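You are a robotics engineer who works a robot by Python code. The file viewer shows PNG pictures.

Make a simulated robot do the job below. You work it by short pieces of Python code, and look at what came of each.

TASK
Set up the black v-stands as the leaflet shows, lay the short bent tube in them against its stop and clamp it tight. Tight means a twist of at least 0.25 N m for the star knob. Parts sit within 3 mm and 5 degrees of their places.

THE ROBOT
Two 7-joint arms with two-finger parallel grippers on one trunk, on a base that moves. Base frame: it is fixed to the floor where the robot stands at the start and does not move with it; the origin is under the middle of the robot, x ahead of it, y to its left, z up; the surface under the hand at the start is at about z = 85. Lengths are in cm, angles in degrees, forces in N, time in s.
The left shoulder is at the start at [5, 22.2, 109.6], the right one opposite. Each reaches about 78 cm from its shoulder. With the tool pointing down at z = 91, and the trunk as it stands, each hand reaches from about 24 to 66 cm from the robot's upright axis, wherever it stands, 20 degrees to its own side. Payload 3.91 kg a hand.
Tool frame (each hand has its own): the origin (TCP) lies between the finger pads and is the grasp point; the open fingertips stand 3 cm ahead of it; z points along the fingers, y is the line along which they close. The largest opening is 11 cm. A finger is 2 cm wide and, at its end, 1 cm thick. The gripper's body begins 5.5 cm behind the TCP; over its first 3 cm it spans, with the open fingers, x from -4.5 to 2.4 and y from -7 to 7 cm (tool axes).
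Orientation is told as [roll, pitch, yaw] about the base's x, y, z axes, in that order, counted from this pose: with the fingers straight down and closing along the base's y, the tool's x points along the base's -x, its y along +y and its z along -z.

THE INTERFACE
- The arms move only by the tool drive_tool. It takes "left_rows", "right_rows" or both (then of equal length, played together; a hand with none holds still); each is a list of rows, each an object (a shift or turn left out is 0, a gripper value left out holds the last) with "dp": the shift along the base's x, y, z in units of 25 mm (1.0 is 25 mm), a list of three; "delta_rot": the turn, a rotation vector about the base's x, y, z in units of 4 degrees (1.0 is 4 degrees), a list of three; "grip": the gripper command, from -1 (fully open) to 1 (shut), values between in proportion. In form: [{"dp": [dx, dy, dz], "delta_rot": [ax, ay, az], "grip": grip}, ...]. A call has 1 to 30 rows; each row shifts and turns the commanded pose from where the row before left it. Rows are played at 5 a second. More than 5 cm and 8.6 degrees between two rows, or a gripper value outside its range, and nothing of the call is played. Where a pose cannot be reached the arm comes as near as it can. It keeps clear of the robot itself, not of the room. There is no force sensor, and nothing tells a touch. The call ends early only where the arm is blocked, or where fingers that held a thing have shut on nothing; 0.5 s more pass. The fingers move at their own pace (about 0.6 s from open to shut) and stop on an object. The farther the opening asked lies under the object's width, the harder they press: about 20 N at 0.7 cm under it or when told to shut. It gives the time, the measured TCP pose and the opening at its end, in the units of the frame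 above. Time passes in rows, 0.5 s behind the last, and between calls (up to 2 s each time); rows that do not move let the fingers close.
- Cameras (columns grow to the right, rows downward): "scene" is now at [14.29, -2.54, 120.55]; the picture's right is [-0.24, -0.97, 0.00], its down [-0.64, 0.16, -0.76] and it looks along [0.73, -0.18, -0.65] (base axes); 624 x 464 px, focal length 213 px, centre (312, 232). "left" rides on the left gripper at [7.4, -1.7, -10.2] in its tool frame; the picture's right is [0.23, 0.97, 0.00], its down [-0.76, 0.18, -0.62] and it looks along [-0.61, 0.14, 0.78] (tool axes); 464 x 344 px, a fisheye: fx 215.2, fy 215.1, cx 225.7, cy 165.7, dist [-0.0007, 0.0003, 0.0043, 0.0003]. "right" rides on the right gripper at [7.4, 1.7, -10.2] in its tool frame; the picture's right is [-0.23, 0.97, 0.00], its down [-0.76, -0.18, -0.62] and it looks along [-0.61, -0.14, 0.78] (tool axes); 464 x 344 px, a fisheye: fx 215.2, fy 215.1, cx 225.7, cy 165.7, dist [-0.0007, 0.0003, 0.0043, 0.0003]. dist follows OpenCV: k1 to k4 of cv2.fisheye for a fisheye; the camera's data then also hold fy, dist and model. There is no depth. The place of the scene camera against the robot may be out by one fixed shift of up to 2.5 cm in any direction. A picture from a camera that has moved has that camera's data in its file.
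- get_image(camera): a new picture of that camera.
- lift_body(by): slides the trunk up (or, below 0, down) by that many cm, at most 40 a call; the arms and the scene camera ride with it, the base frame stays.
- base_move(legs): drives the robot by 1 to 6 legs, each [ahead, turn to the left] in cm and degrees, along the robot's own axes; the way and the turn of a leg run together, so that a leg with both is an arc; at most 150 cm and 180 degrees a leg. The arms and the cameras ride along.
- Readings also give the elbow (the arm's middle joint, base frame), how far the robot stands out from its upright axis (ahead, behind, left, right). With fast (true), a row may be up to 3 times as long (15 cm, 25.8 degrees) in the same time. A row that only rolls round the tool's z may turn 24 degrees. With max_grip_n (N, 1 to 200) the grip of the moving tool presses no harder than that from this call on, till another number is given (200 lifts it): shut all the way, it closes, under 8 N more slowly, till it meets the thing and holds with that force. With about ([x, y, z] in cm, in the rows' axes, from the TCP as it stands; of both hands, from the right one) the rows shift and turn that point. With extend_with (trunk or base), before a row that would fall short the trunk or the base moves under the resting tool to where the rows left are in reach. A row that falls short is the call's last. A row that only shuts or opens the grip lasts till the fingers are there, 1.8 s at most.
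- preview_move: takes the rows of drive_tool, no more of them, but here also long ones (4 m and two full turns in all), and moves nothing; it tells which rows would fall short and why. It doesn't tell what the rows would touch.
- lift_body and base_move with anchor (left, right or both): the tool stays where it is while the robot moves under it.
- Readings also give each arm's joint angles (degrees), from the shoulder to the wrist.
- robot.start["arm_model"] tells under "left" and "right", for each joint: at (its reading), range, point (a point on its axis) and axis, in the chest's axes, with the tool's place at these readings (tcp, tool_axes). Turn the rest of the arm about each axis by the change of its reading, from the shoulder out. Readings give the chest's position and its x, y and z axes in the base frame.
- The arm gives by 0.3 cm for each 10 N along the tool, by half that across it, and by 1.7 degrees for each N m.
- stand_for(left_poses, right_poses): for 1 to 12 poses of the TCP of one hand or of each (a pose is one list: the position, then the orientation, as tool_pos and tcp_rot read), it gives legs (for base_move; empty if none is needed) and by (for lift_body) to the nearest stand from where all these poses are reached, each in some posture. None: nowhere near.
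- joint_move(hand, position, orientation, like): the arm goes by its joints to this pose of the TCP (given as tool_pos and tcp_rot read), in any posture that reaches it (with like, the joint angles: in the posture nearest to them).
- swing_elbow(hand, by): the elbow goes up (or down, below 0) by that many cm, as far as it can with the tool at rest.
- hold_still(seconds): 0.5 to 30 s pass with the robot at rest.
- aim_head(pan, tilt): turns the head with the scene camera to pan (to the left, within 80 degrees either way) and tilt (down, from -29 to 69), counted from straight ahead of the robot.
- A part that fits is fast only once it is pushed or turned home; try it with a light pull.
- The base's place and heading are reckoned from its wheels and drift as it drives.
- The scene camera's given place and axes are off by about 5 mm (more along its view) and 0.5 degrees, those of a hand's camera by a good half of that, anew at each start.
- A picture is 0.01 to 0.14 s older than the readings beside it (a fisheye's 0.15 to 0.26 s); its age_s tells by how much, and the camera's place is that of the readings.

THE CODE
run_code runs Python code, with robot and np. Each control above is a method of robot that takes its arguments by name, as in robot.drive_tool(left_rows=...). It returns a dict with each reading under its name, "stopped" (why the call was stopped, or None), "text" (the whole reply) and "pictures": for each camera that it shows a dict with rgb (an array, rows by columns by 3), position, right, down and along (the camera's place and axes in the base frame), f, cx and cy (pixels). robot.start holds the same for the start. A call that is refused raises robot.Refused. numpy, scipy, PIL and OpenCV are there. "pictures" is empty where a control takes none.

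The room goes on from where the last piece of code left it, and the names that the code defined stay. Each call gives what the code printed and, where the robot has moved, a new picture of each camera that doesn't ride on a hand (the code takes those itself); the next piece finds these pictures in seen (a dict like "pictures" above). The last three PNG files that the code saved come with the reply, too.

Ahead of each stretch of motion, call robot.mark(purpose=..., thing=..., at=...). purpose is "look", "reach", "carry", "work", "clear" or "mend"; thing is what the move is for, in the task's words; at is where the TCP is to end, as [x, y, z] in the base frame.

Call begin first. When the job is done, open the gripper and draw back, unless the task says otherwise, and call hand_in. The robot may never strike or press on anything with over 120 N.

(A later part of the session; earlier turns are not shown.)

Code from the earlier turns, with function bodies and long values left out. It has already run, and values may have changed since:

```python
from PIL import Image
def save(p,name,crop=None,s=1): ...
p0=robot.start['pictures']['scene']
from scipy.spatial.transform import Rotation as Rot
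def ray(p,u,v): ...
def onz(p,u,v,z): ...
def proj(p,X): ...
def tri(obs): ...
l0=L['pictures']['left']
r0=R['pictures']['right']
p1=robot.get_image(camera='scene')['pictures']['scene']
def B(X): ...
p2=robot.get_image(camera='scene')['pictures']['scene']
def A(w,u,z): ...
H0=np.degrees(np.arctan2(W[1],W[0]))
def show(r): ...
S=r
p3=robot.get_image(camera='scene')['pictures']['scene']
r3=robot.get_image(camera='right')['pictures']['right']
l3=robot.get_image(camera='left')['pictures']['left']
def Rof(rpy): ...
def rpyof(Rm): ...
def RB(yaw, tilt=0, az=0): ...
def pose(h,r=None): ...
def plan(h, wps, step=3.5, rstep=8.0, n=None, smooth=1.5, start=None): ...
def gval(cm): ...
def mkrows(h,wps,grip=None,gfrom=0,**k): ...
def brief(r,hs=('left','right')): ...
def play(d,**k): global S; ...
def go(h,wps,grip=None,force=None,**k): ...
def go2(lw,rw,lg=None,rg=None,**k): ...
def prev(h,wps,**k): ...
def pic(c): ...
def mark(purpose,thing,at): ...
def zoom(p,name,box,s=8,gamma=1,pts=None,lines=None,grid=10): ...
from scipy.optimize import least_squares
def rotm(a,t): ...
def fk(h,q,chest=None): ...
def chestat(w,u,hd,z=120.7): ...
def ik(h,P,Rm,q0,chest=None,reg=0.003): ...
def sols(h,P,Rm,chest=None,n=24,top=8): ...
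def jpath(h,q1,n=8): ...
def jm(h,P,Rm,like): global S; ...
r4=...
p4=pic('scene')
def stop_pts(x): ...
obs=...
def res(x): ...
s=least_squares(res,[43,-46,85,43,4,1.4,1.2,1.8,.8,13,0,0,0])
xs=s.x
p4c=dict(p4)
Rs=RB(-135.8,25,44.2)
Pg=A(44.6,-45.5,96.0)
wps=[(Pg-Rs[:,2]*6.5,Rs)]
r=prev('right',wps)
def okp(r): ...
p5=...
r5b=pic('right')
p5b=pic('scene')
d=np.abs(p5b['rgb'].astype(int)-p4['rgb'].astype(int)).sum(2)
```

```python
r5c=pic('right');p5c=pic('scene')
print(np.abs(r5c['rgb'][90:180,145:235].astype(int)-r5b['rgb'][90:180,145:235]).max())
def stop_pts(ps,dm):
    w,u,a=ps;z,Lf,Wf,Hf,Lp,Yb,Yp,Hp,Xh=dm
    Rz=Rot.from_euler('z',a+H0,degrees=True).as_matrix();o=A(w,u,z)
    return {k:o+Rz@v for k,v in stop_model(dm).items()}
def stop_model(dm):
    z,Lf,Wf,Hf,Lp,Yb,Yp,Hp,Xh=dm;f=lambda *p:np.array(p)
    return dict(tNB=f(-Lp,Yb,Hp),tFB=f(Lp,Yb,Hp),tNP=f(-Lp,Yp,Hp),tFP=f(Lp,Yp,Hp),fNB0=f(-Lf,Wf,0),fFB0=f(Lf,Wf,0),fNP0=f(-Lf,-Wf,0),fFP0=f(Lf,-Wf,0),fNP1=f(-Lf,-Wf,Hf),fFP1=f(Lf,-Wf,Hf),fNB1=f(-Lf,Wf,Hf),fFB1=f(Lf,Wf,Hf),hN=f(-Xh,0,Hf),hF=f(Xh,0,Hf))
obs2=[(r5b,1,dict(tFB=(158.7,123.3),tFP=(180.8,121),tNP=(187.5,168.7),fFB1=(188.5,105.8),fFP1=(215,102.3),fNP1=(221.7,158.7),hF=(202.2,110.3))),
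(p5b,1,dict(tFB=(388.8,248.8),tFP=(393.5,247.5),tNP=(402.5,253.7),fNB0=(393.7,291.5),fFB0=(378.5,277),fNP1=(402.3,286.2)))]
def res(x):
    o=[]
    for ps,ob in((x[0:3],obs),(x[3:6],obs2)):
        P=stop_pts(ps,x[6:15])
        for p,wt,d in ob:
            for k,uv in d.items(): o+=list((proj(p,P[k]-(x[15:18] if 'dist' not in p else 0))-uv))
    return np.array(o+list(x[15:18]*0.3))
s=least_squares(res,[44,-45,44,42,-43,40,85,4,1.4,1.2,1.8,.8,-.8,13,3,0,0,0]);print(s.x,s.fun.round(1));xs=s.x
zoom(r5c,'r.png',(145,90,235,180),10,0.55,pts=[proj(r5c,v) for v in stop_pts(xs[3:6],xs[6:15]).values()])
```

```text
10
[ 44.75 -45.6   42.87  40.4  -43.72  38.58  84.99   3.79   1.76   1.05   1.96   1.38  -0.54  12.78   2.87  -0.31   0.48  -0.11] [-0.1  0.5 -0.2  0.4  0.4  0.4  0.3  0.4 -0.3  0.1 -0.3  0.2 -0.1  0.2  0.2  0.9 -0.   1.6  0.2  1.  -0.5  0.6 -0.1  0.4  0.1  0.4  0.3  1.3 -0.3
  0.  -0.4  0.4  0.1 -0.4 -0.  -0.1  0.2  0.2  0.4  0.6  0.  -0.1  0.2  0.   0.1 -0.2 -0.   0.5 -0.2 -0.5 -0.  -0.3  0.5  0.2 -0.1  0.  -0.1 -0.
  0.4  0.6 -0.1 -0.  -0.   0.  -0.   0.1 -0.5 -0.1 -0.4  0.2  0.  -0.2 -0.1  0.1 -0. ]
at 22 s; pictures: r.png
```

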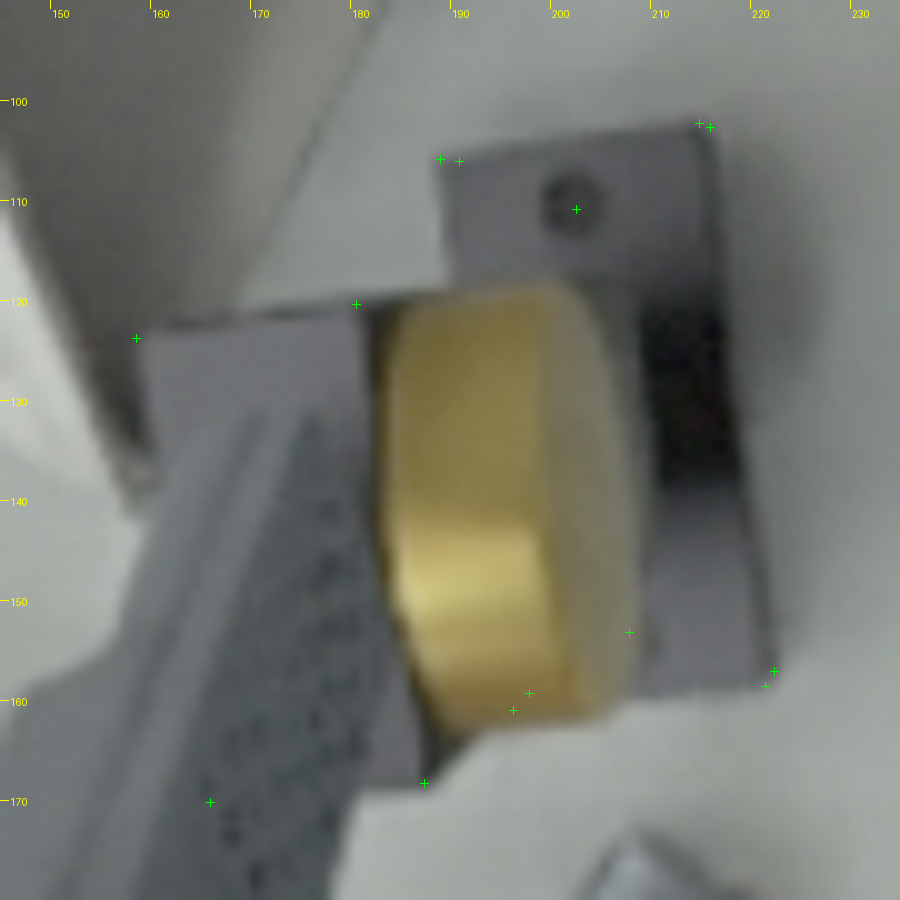

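```python
X0,e=tri([(r4,185.5,72),(r5b,158,142.3),(r3,71.7,51.5)]);print(B(X0),e)
p4c['position']=p4['position']+xs[15:18]
# edge direction from planes
def plane(p,a,b):
    n=np.cross(ray(p,*a),ray(p,*b));return n/np.linalg.norm(n)
N=np.array([plane(r4,(185.5,72),(185.8,1)),plane(r5b,(158,141),(145.3,106)),plane(r3,(71.7,51.5),(15.5,100))])
d=np.linalg.svd(N)[2][-1];d/=d[2]
for z in (93,97,102,108,112):print(B(X0+d*(z-X0[2])))
a=38.6;Rs=RB(a-180,25,a);Rz=Rot.from_euler('z',a+H0,degrees=True).as_matrix()
Pg=A(40.4,-43.72,96.4)+Rz@np.array([-0.4,-0.3,0])
for v in [(1,-3.6,3),(1,-4.3,0),(2.4,-7,-5.5),(9.5,-1,-10)]:print(B(Pg+Rs@np.array(v)))
```

```text
[ 35.62 -38.65  85.8 ] [array([-0.7,  0.4]), array([ 0.9, -0.2]), array([-0.1,  0.1])]
[ 39.9  -38.43  93.  ]
[ 42.28 -38.3   97.  ]
[ 45.26 -38.15 102.  ]
[ 48.83 -37.96 108.  ]
[ 51.2  -37.84 112.  ]
[ 39.73 -40.03  94.1 ]
[ 38.3  -40.28  96.82]
[ 35.79 -38.83 102.4 ]
[ 43.08 -40.69 109.48]
at 22 s; pictures: none, as the robot has not moved
```

```python
mark('reach','stop',Pg)
wps=[(Pg-Rs[:,2]*6.5,Rs),(Pg,Rs)]
if okp(prev('right',wps)):
    go('right',wps,grip=5.4,step=1.6,smooth=0.6)
    r6=pic('right');p6=pic('scene');zoom(r6,'r.png',(130,30,330,210),5.5,0.55,pts=[proj(r6,v) for v in stop_pts(xs[3:6],xs[6:15]).values()]);zoom(p6,'b.png',(340,160,470,300),7,0.7)
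```

```text
5 every row is in reach
t 24.4 stopped: None
  right B [ 40.3  -44.3   96.32] rot [0.1, 25.1, -163.5] yawB -141.0 open 5.4 q [74.4, 119.8, -98.3, 88.6, -80.2, 43.4, -2.3] elbB [ 11.31 -63.99 123.75]
at 24 s; pictures: scene, r.png, b.png
```

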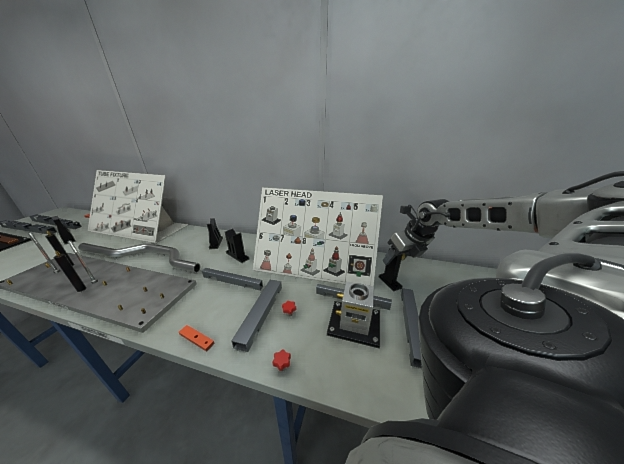

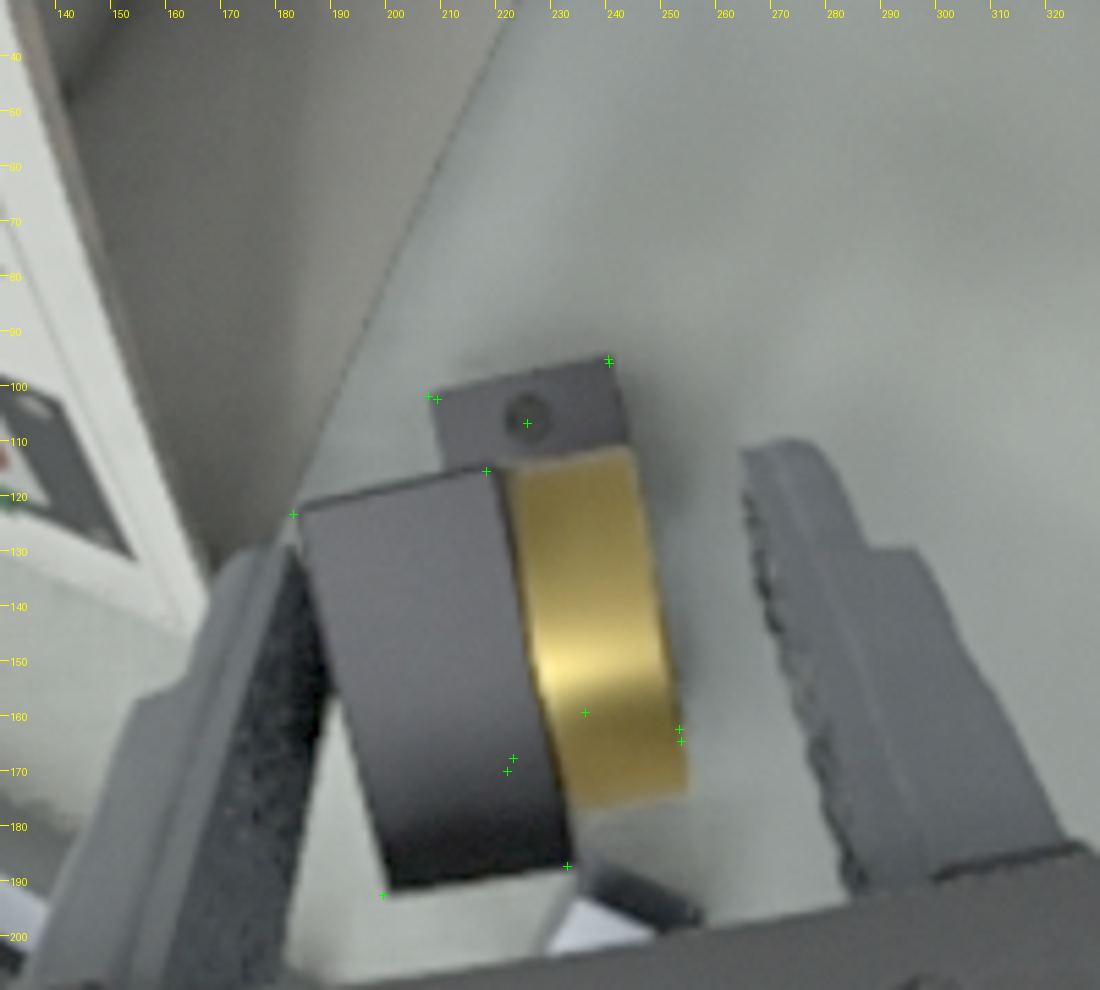

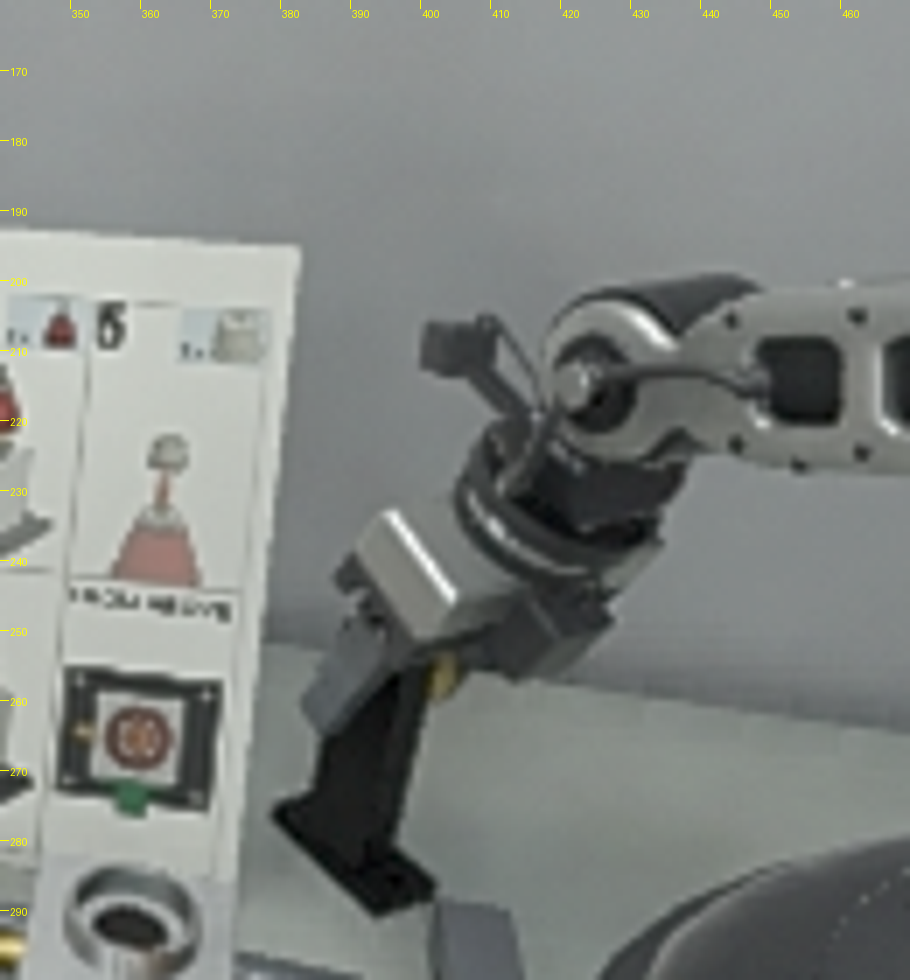

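```python
def grip(h,cm,force=None,extra=1):
    return play({h:[{'grip':gval(cm)}]+[{'dp':[0,0,0]}]*extra},**({'max_grip_n':force} if force else {}))
grip('right',0)
r7=pic('right');p7=pic('scene');zoom(r7,'r.png',(170,85,280,205),9,0.55,pts=[proj(r7,v) for v in stop_pts(xs[3:6],xs[6:15]).values()])
```

```text
t 25.2 stopped: None
  right B [ 40.21 -44.32  96.34] rot [0.1, 25.1, -163.6] yawB -141.1 open 3.19 q [74.2, 120.0, -98.1, 89.0, -80.4, 43.4, -1.9] elbB [ 11.05 -64.1  123.91]
at 25 s; pictures: scene, r.png
```

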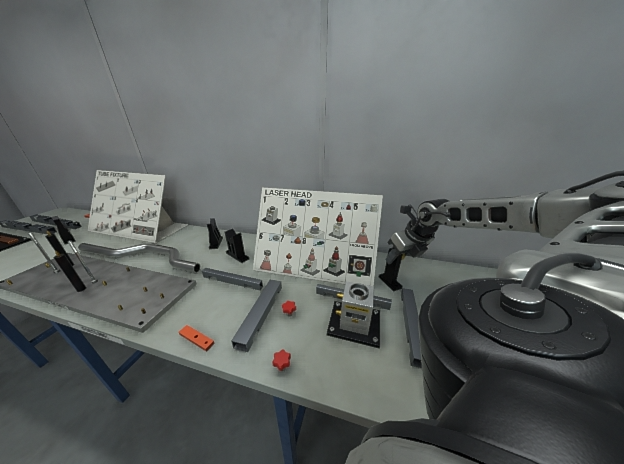

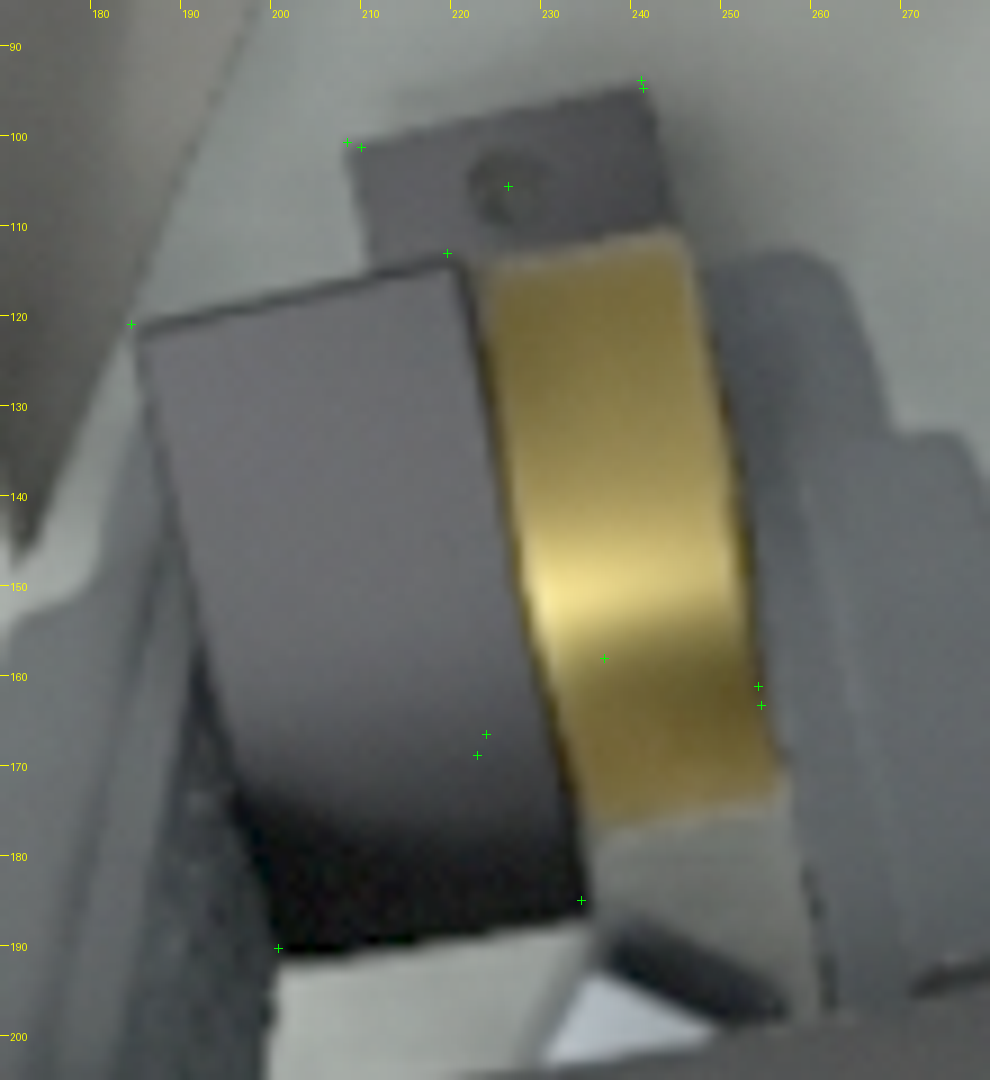

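```python
P,Rm=pose('right')
Rz=Rot.from_euler('z',38.9+H0,degrees=True).as_matrix()
stopT=(Rm.T@(A(40.4,-43.75,85.0)-P),Rm.T@Rz);print(stopT)
stop_dm=xs[6:15].copy()
def rob(x,y,z):
    c,C=np.array(S['chest position']),np.array(S['chest axes']).T;p=c+C@np.array([x,y,0]);p[2]=z;return p
hd=S['robot x, y, heading'][2]-H0
Pc=rob(38,-32,117);ac=hd+35;print(B(Pc))
wps=[(A(39.5,-44.8,101),Rm),(A(33,-45,115),RB(45-180,25,45)),(A(24,-32,118),RB(70-180,25,70)),(Pc,RB(ac-180,25,ac))]
prev('right',wps);
o=sols('right',Pc,wps[-1][1],n=10)
```

```text
(array([-4.35, -0.34, 10.48]), array([[ 0.91,  0.  ,  0.42],
       [-0.  , -1.  ,  0.  ],
       [ 0.42, -0.  , -0.91]]))
[ 10.24 -15.39 117.  ]
19 every row is in reach
1 25 [ 129.   84. -103.  119.  -74.   86.    3.] elb [ 19. -49. 123.]
0 25 [104.  84. -76. 119. -76.  88.   4.] elb [ 19. -48. 122.]
7 18 [  8. 129.  -3. 119. -46.  53. -17.] elb [ 12. -52. 139.]
5 10 [ 50.  70. -12. 119. -85. 105.   6.] elb [ 20. -44. 115.]
4 0 [  8. 117.   5. 119. 123. -62. 172.] elb [ 15. -52. 135.]
2 0 [ 47.  61.  -4. 119. -90. 115.   7.] elb [ 19. -41. 112.]
at 25 s; pictures: scene
```

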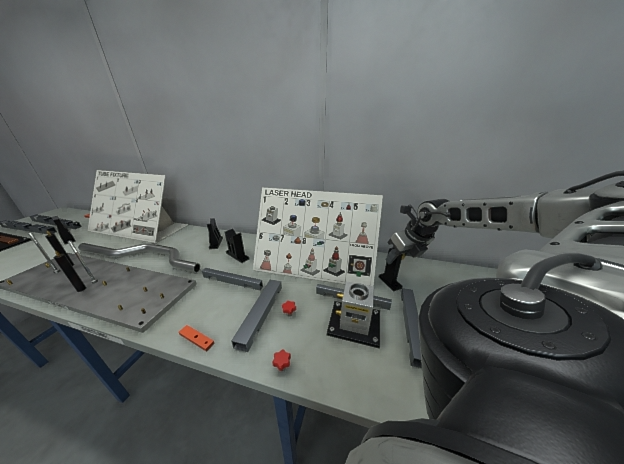

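```python
mark('carry','stop',Pc)
go('right',wps,step=3.0)
r8=pic('right');zoom(r8,'r.png',(170,85,280,205),9,0.55)
```

```text
t 29.9 stopped: None
  right B [ 10.18 -15.31 117.11] rot [0.1, 24.7, -96.8] yawB -74.3 open 3.19 q [59.7, 77.0, -25.8, 119.4, -80.9, 98.7, 6.2] elbB [ 20.02 -45.91 118.08]
at 30 s; pictures: scene, r.png
```

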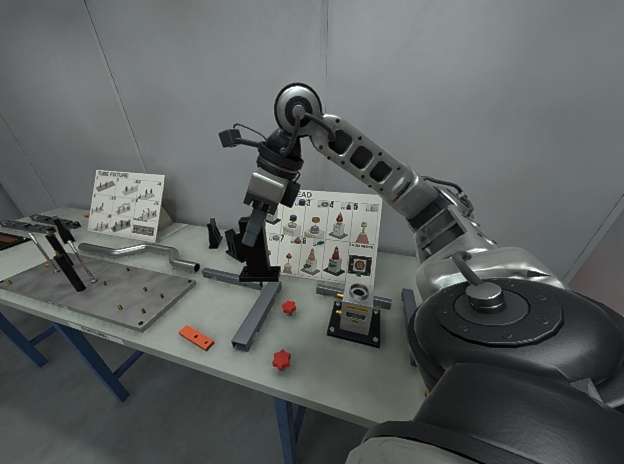

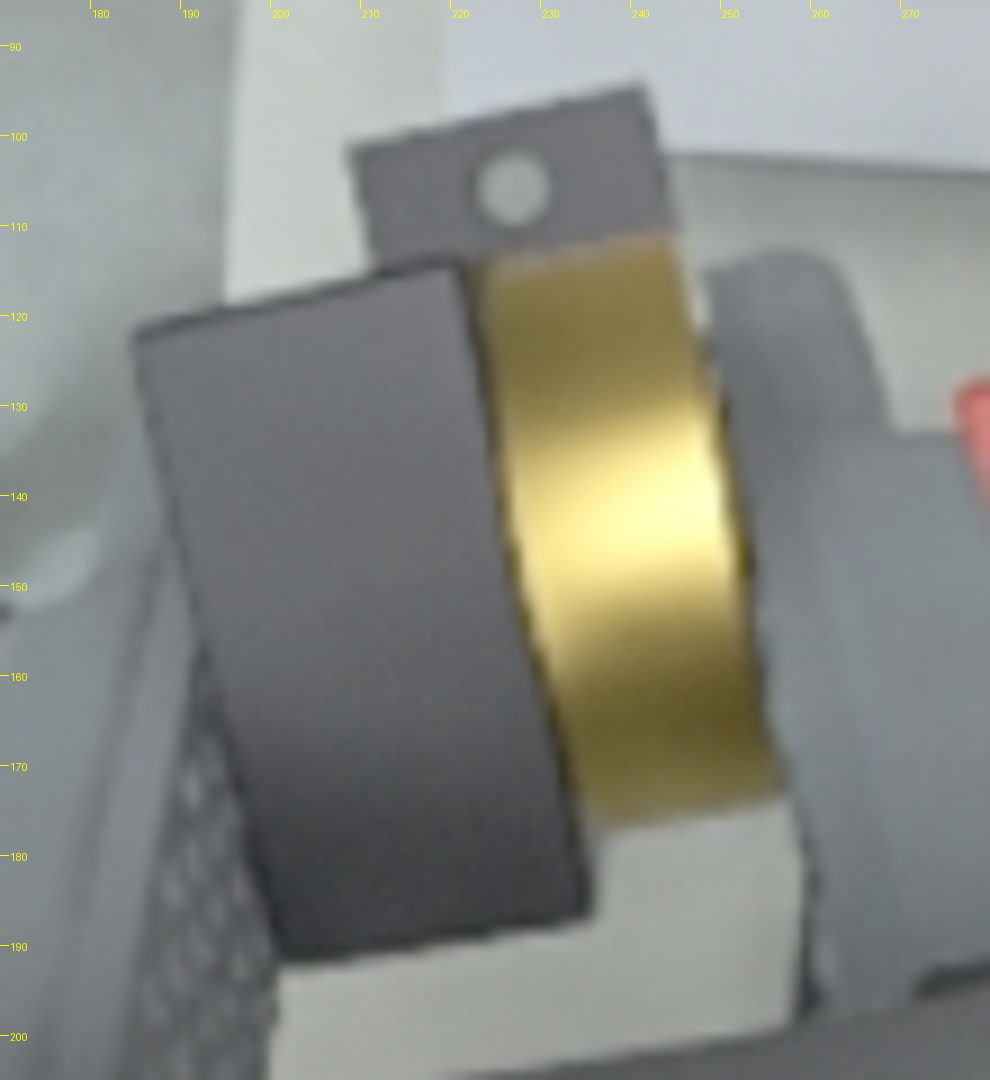

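```python
zoom(p4,'a.png',(195,210,260,270),14,0.5)
zoom(p1,'b.png',(500,225,624,345),8,0.5)
print('screw',B(onz(p4,141.3,322.5,87.2)),'edge',B(onz(p4,275,393,85)),B(onz(p4,70,319,85)))
def height(p,base,top,z0):
    X=onz(p,*base,z0);zs=np.linspace(z0,z0+25,500);e=np.linalg.norm(proj(p,np.stack([np.full(500,X[0]),np.full(500,X[1]),zs],1))-top,axis=1);return B(X),zs[e.argmin()],e.min()
print(height(p0,(172.3,207.3),(144.5,152),87.2),height(p0,(114,202),(75,146),87.2),height(p0,(164,215.5),(139,170.5),87.2),height(p0,(125,195),(96,153),87.2))
```

```text
screw [ 4.61 19.42 87.2 ] edge [  0.05 -20.38  85.  ] [ 1.27 42.11 85.  ]
(array([11.99, 48.68, 87.2 ]), np.float64(102.38036072144288), np.float64(0.7084025688350035)) (array([11.92, 66.87, 87.2 ]), np.float64(102.7811623246493), np.float64(1.02407504539335)) (array([ 8.18, 48.4 , 87.2 ]), np.float64(99.6749498997996), np.float64(0.371160207682705)) (array([15.79, 66.85, 87.2 ]), np.float64(99.92545090180361), np.float64(0.9983884793613401))
at 30 s; pictures: a.png, b.png
```

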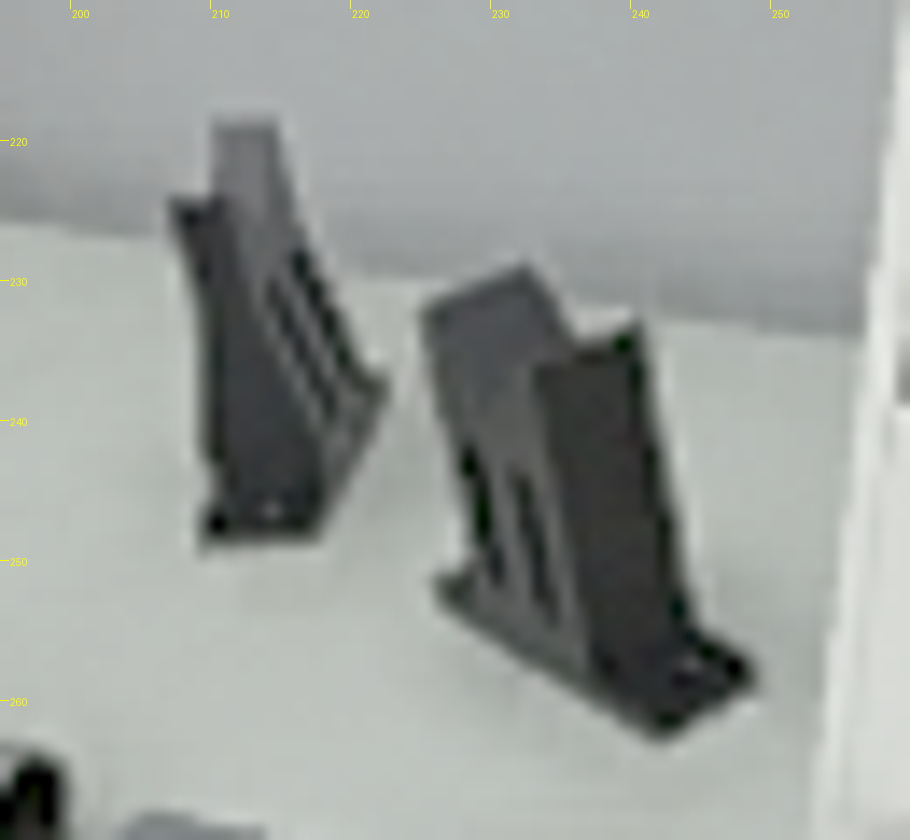

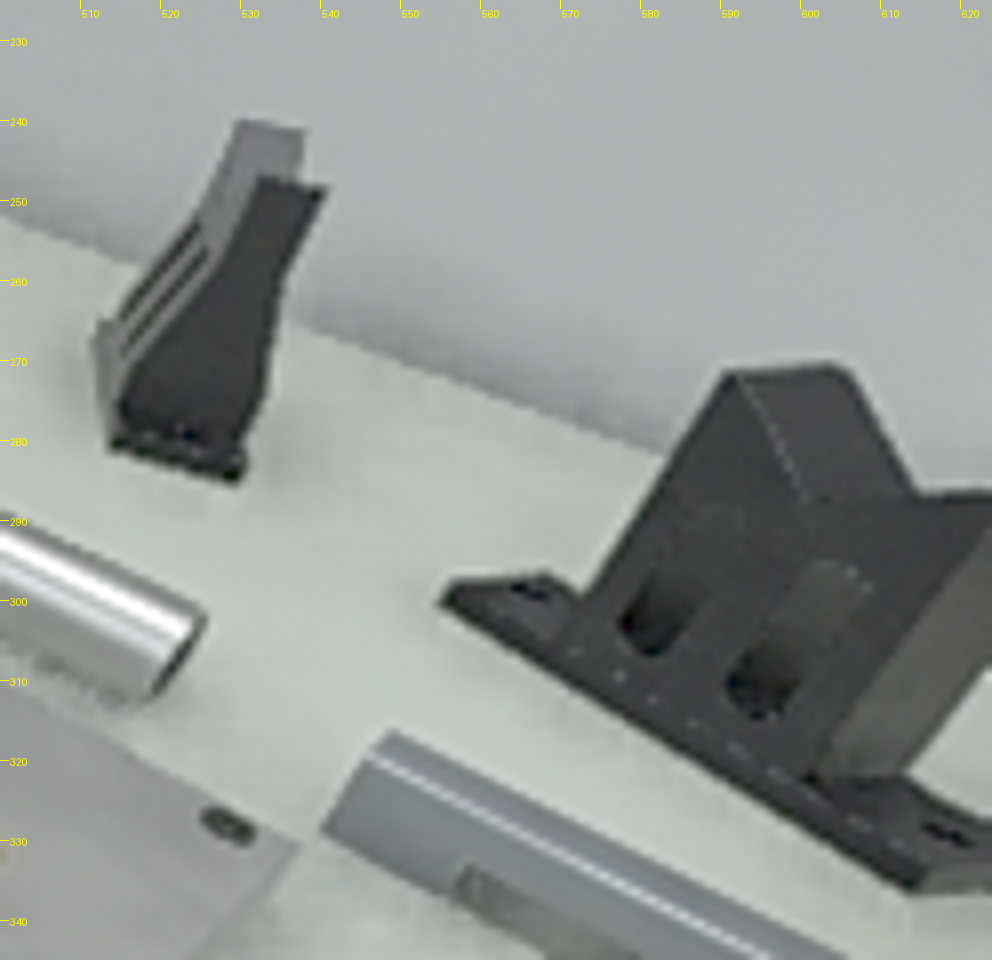

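```python
def base(legs,**k):
    global S
    S=robot.base_move(legs=[[float(a),float(b)] for a,b in legs],**k);x,y,h=S['robot x, y, heading'];print('base',B([x,y,0]),round(h-H0,1),S['stands out']);brief(S)
def head(pan,tilt):
    global S
    S=robot.aim_head(pan=float(pan),tilt=float(tilt))
def legs_to(w,u,hd,back=False):
    x,y,h=S['robot x, y, heading'];b=B([x,y,0]);h-=H0
    dd=np.hypot(w-b[0],u-b[1]);a=np.degrees(np.arctan2(u-b[1],w-b[0]))
    if back: a+=180;dd=-dd
    wr=lambda t:(t+180)%360-180
    return [[0,wr(a-h)],[dd,0],[0,wr(hd-a)]]
lg=legs_to(-26,40,-12);print(lg)
mark('carry','stop, to the fixture',A(4,1,117))
head(12,38)
base(lg)
p9=pic('scene');l9=pic('left');r9=pic('right')
zoom(p9,'a.png',(0,40,624,400),2.4,0.8,grid=50);zoom(l9,'l.png',(0,0,464,240),2.4,0.8,grid=50)
```

```text
[[0, np.float64(14.330063921901)], [np.float64(81.04857769016107), 0], [0, np.float64(-97.1691593690809)]]
base [-25.57  39.77   0.  ] -13.1 [43.9, 29.3, 33.4, 57.9]
t 41.0 stopped: None
  left B [ 14.98  40.91 141.49] rot [0.0, 0.0, -35.6] yawB -13.1 open 11.0 q [153.9, 10.4, -122.0, 55.0, -30.5, 115.4, -140.1] elbB [ -0.94  60.65 146.83]
  right B [  4.36  -0.13 117.03] rot [0.1, 24.6, 179.2] yawB 201.7 open 3.19 q [59.6, 77.1, -25.8, 119.4, -80.9, 98.5, 6.1] elbB [-24.67 -13.11 118.4 ]
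at 41 s; pictures: scene, a.png, l.png
```

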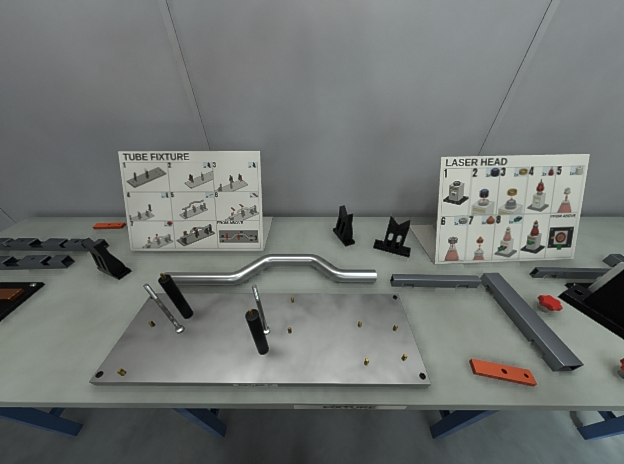

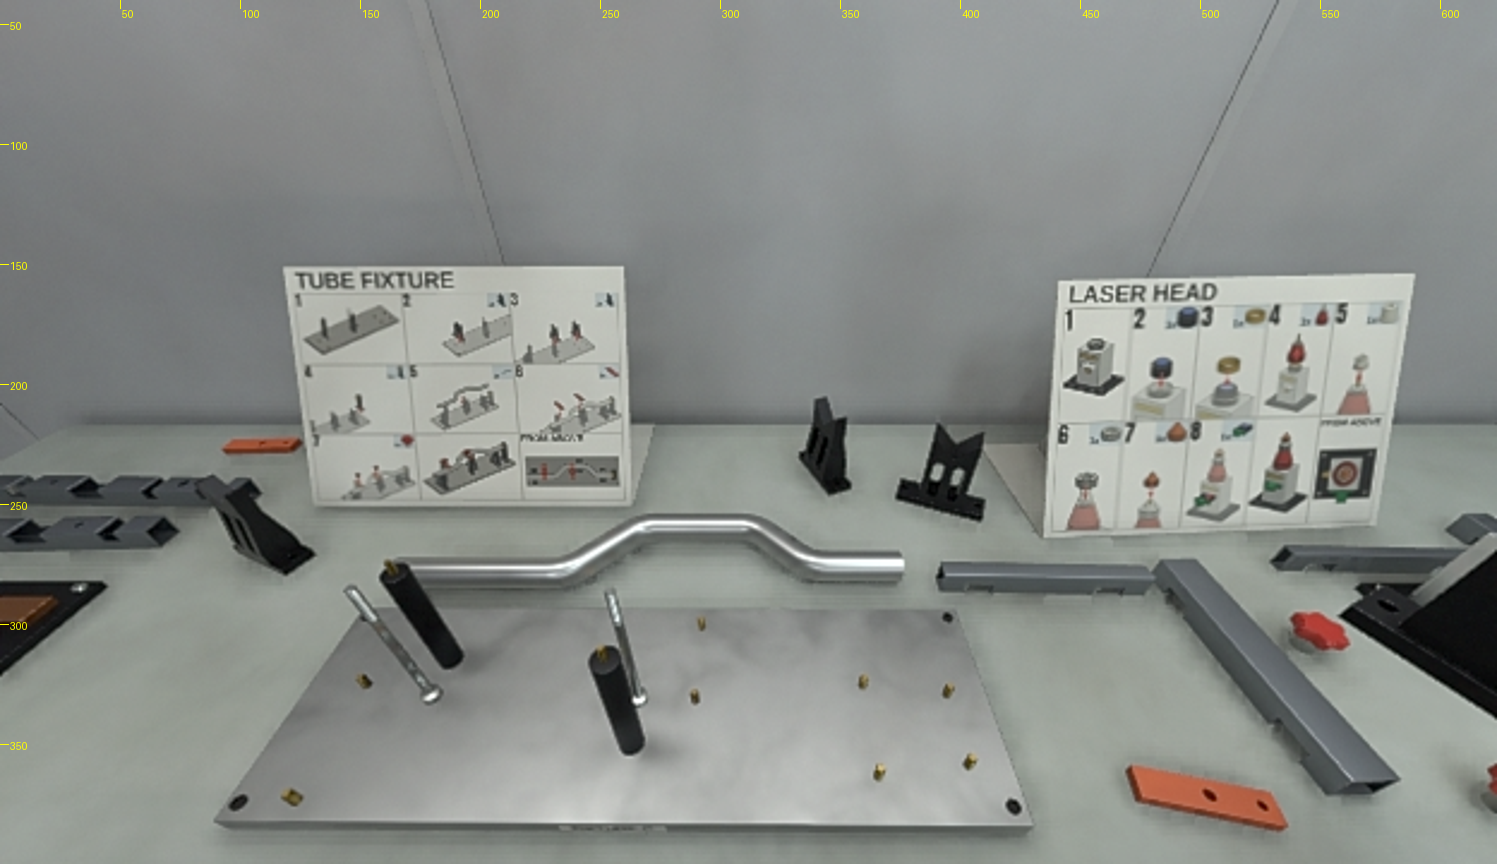

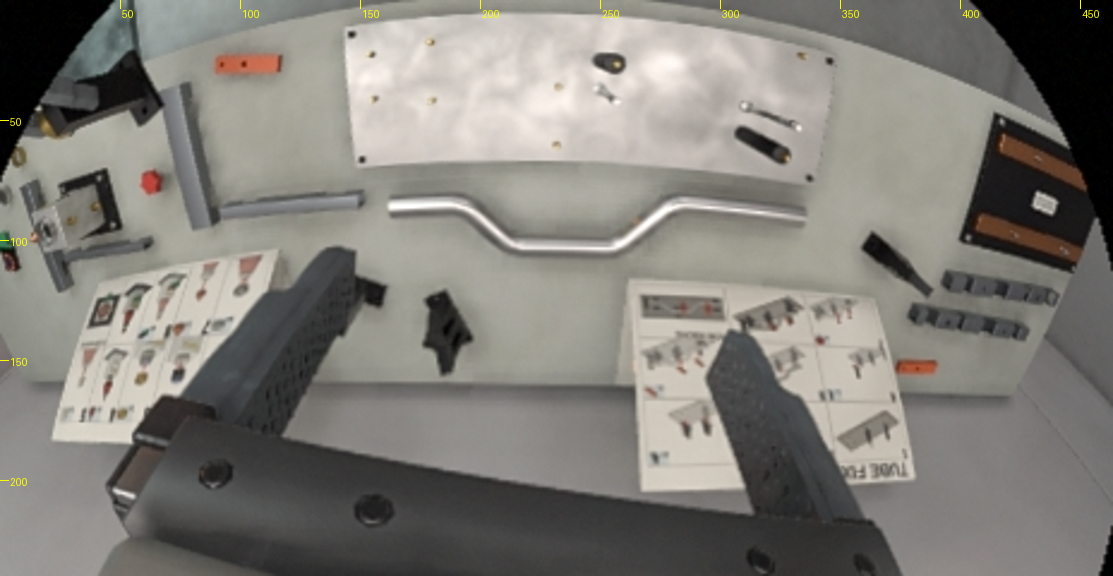

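```python
def avgpic(c,n=4):
    ps=[pic(c) for i in range(n)];p=ps[-1];p['rgb']=np.mean([q['rgb'] for q in ps],0);return p
p9=avgpic('scene');l9=avgpic('left');r9=avgpic('right')
zoom(p9,'a.png',(115,148,268,254),10,1.2)
zoom(p9,'b.png',(80,265,440,395),4.3,1)
zoom(r9,'r.png',(0,0,464,240),2.4,0.8,grid=50)
```

```text
at 41 s; pictures: a.png, b.png, r.png
```

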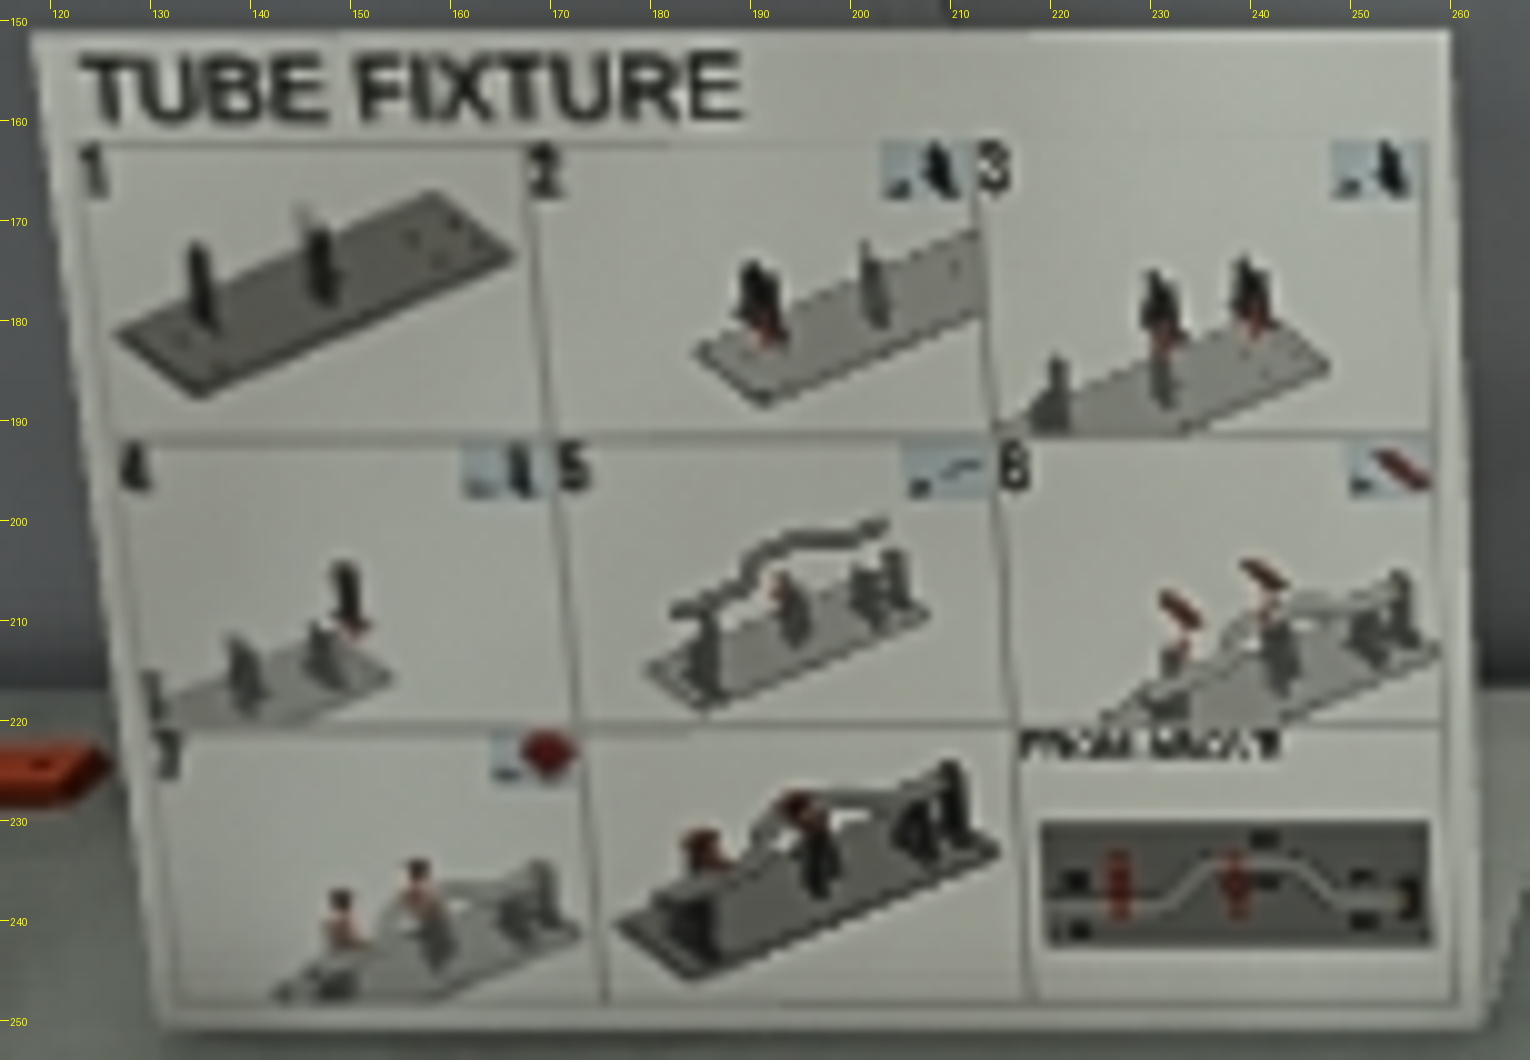

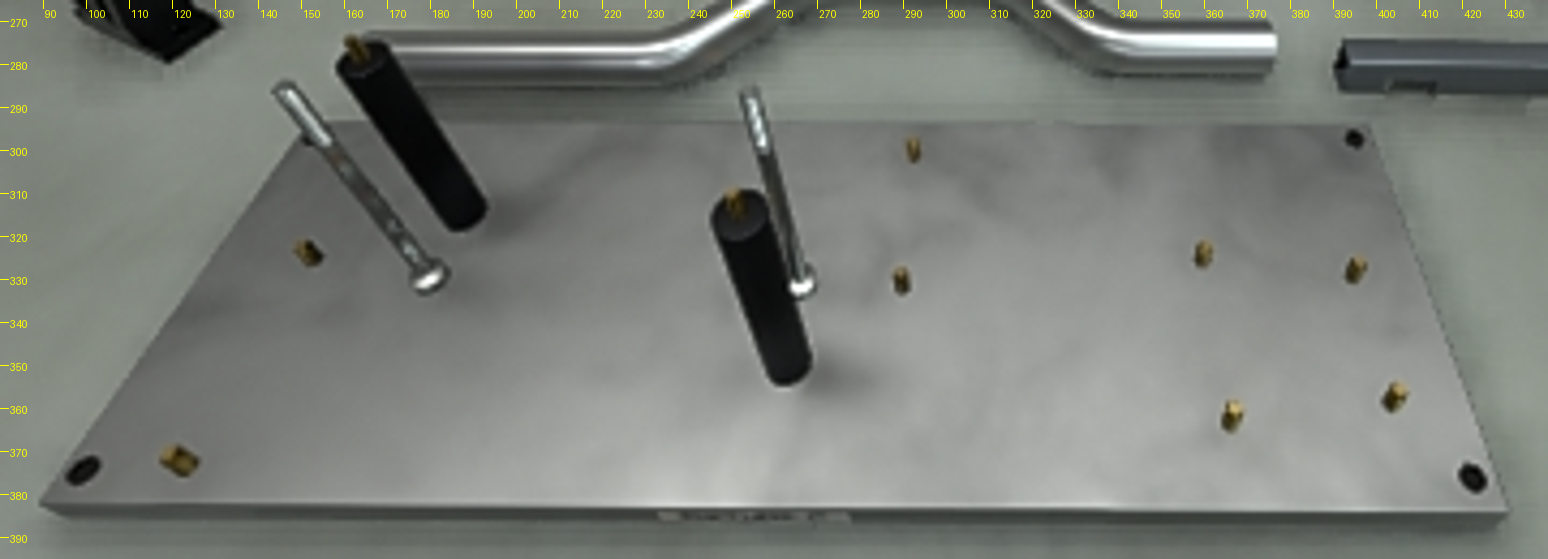

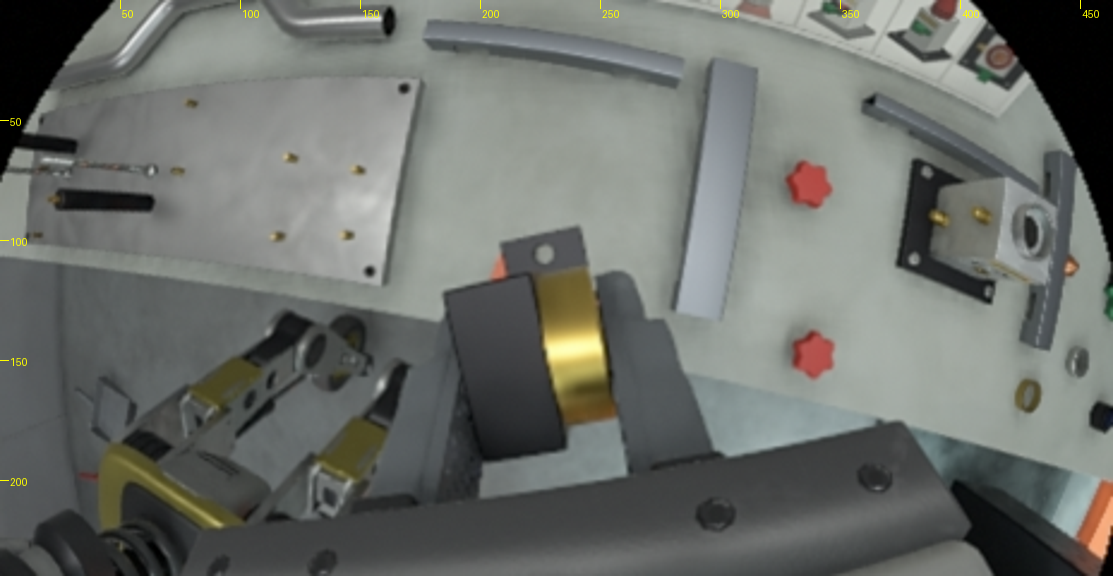

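```python
from scipy import ndimage as ndi
def blob(p,uv,rad,search=3):
    im=p['rgb'].astype(float)[:,:,2];h,w=im.shape
    u,v=uv;Rr=int(np.ceil(rad+search+2))
    x0,y0=int(u)-Rr,int(v)-Rr
    if x0<0 or y0<0 or x0+2*Rr+1>w or y0+2*Rr+1>h: return None
    a=im[y0:y0+2*Rr+1,x0:x0+2*Rr+1];yy,xx=np.mgrid[y0:y0+2*Rr+1,x0:x0+2*Rr+1]+.5
    for it in range(3):
        rr=np.hypot(xx-u,yy-v);lim=rad+(search if it==0 else 1.5)
        bg=np.median(a[(rr>lim-.5)&(rr<lim+2)]);d=(bg-a)*(rr<lim)
        if d.max()<15: return None
        lab,n=ndi.label(d>0.3*d.max());k=lab.ravel()[d.argmax()]
        m=ndi.binary_fill_holes(lab==k);wt=np.clip((d/d.max()-.12)/.4,0,1)*ndi.binary_dilation(m);wt[ndi.binary_erosion(m)]=1
        u,v=(wt*xx).sum()/wt.sum(),(wt*yy).sum()/wt.sum()
    return np.array([u,v])
px9=dict(Lf=(121.7,372),Lb=(151.7,323.7),Mf=(289.6,330.3),Mb=(292.3,299.8),Rf=(366.4,361.8),Rb=(359.8,324),Sf=(404.3,357.4),Sb=(395.3,327.8),cFL=(99.3,374.3),cFR=(422.4,376),cBR=(394.9,297.1))
LM={k:onz(p9,*v,87.1 if k[0]=='c' else 87.7) for k,v in px9.items()}
LM['cBL']=LM['cFL']+LM['cBR']-LM['cFR']
def detect(p,names,seed=None,pp=None,search=3):
    pp=pp or p;out={}
    off=np.zeros(3)
    if seed: off=onz(pp,*seed[1],LM[seed[0]][2])-LM[seed[0]]
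    for k in names:
        X=LM[k]+off;uv=proj(pp,X)
        rad=max(np.linalg.norm(proj(pp,X+np.array([a,b,c if k[0]!='c' else 0]))-uv) for a,b in((.5,0),(-.5,0),(0,.5),(0,-.5)) for c in(-.6,.6))
        b=blob(p,uv,rad,search)
        if b is not None: out[k]=b
    return out
def sheet(items,name,s=6,r=9):
    rows=[]
    for p,d in items:
        t=[np.array(zoom(p,None,(int(v[0])-r,int(v[1])-r,int(v[0])+r,int(v[1])+r),s,1,pts=[v],grid=1000)) for v in d.values()]
        t+=[np.zeros((2*r*s,2*r*s,3),np.uint8)]*(12-len(t));rows.append(np.hstack(t))
    Image.fromarray(np.vstack(rows)).save(name)
for p,c in((p0,'scene'),(p1,'scene'),(p2,'scene'),(p3,'scene'),(l0,'left'),(r0,'right'),(r3,'right'),(l3,'left')): p['cam']=c;p['base']=np.array([0,0,0.1]) if p is not p3 and p is not r3 and p is not l3 else p4['base']
pins=['Lf','Lb','Mf','Mb','Rf','Rb','Sf','Sb']
OB=[]
def add(st,p,names,seed=None,**k):
    d=detect(p,names,seed,**k);OB.append([st,p,d]);return d
add(2,p9,pins+['cFL','cFR','cBR']);add(2,l9,['Lf','Mf','Mb','Rf','Rb','Sf','Sb','cFL','cFR','cBR','cBL'],('Rb',(180,42)));add(2,r9,['Mf','Mb','Rf','Rb','Sf','Sb','cFR','cBR'],('Rb',(121,65.5)))
add(0,p0,pins+['cFR','cBR'],('Rb',(243.75,209.25)));add(0,p1,['Mf','Mb','Rf','Rb','Sf','Sb','cFR','cBR','Lf','Lb'],('Rb',(461,308)));add(0,p2,['Rf','Rb','Sf','Sb','cFR','cBR'],('Rb',(43.3,173.3)))
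add(0,l0,['Mf','Mb','Rf','Rb','Sf','Sb','cFR','Lb'],('Rb',(183.5,131)));add(0,r0,['Mf','Rf','Sf','cFR','cBR'],('Rf',(364,118)))
add(1,p4,['Mf','Mb','Rf','Rb','Sf','Sb','cFR','cBR'],('Rb',(145.3,289)));add(1,r3,['Rf','Rb','Sf','Sb','cFR','cBR'],('Rb',(262,179)))
sheet([(p,d) for s_,p,d in OB],'a.png');print([len(d) for _,_,d in OB])
```

```text
[11, 11, 8, 10, 10, 6, 8, 5, 8, 6]
at 41 s; pictures: a.png
```

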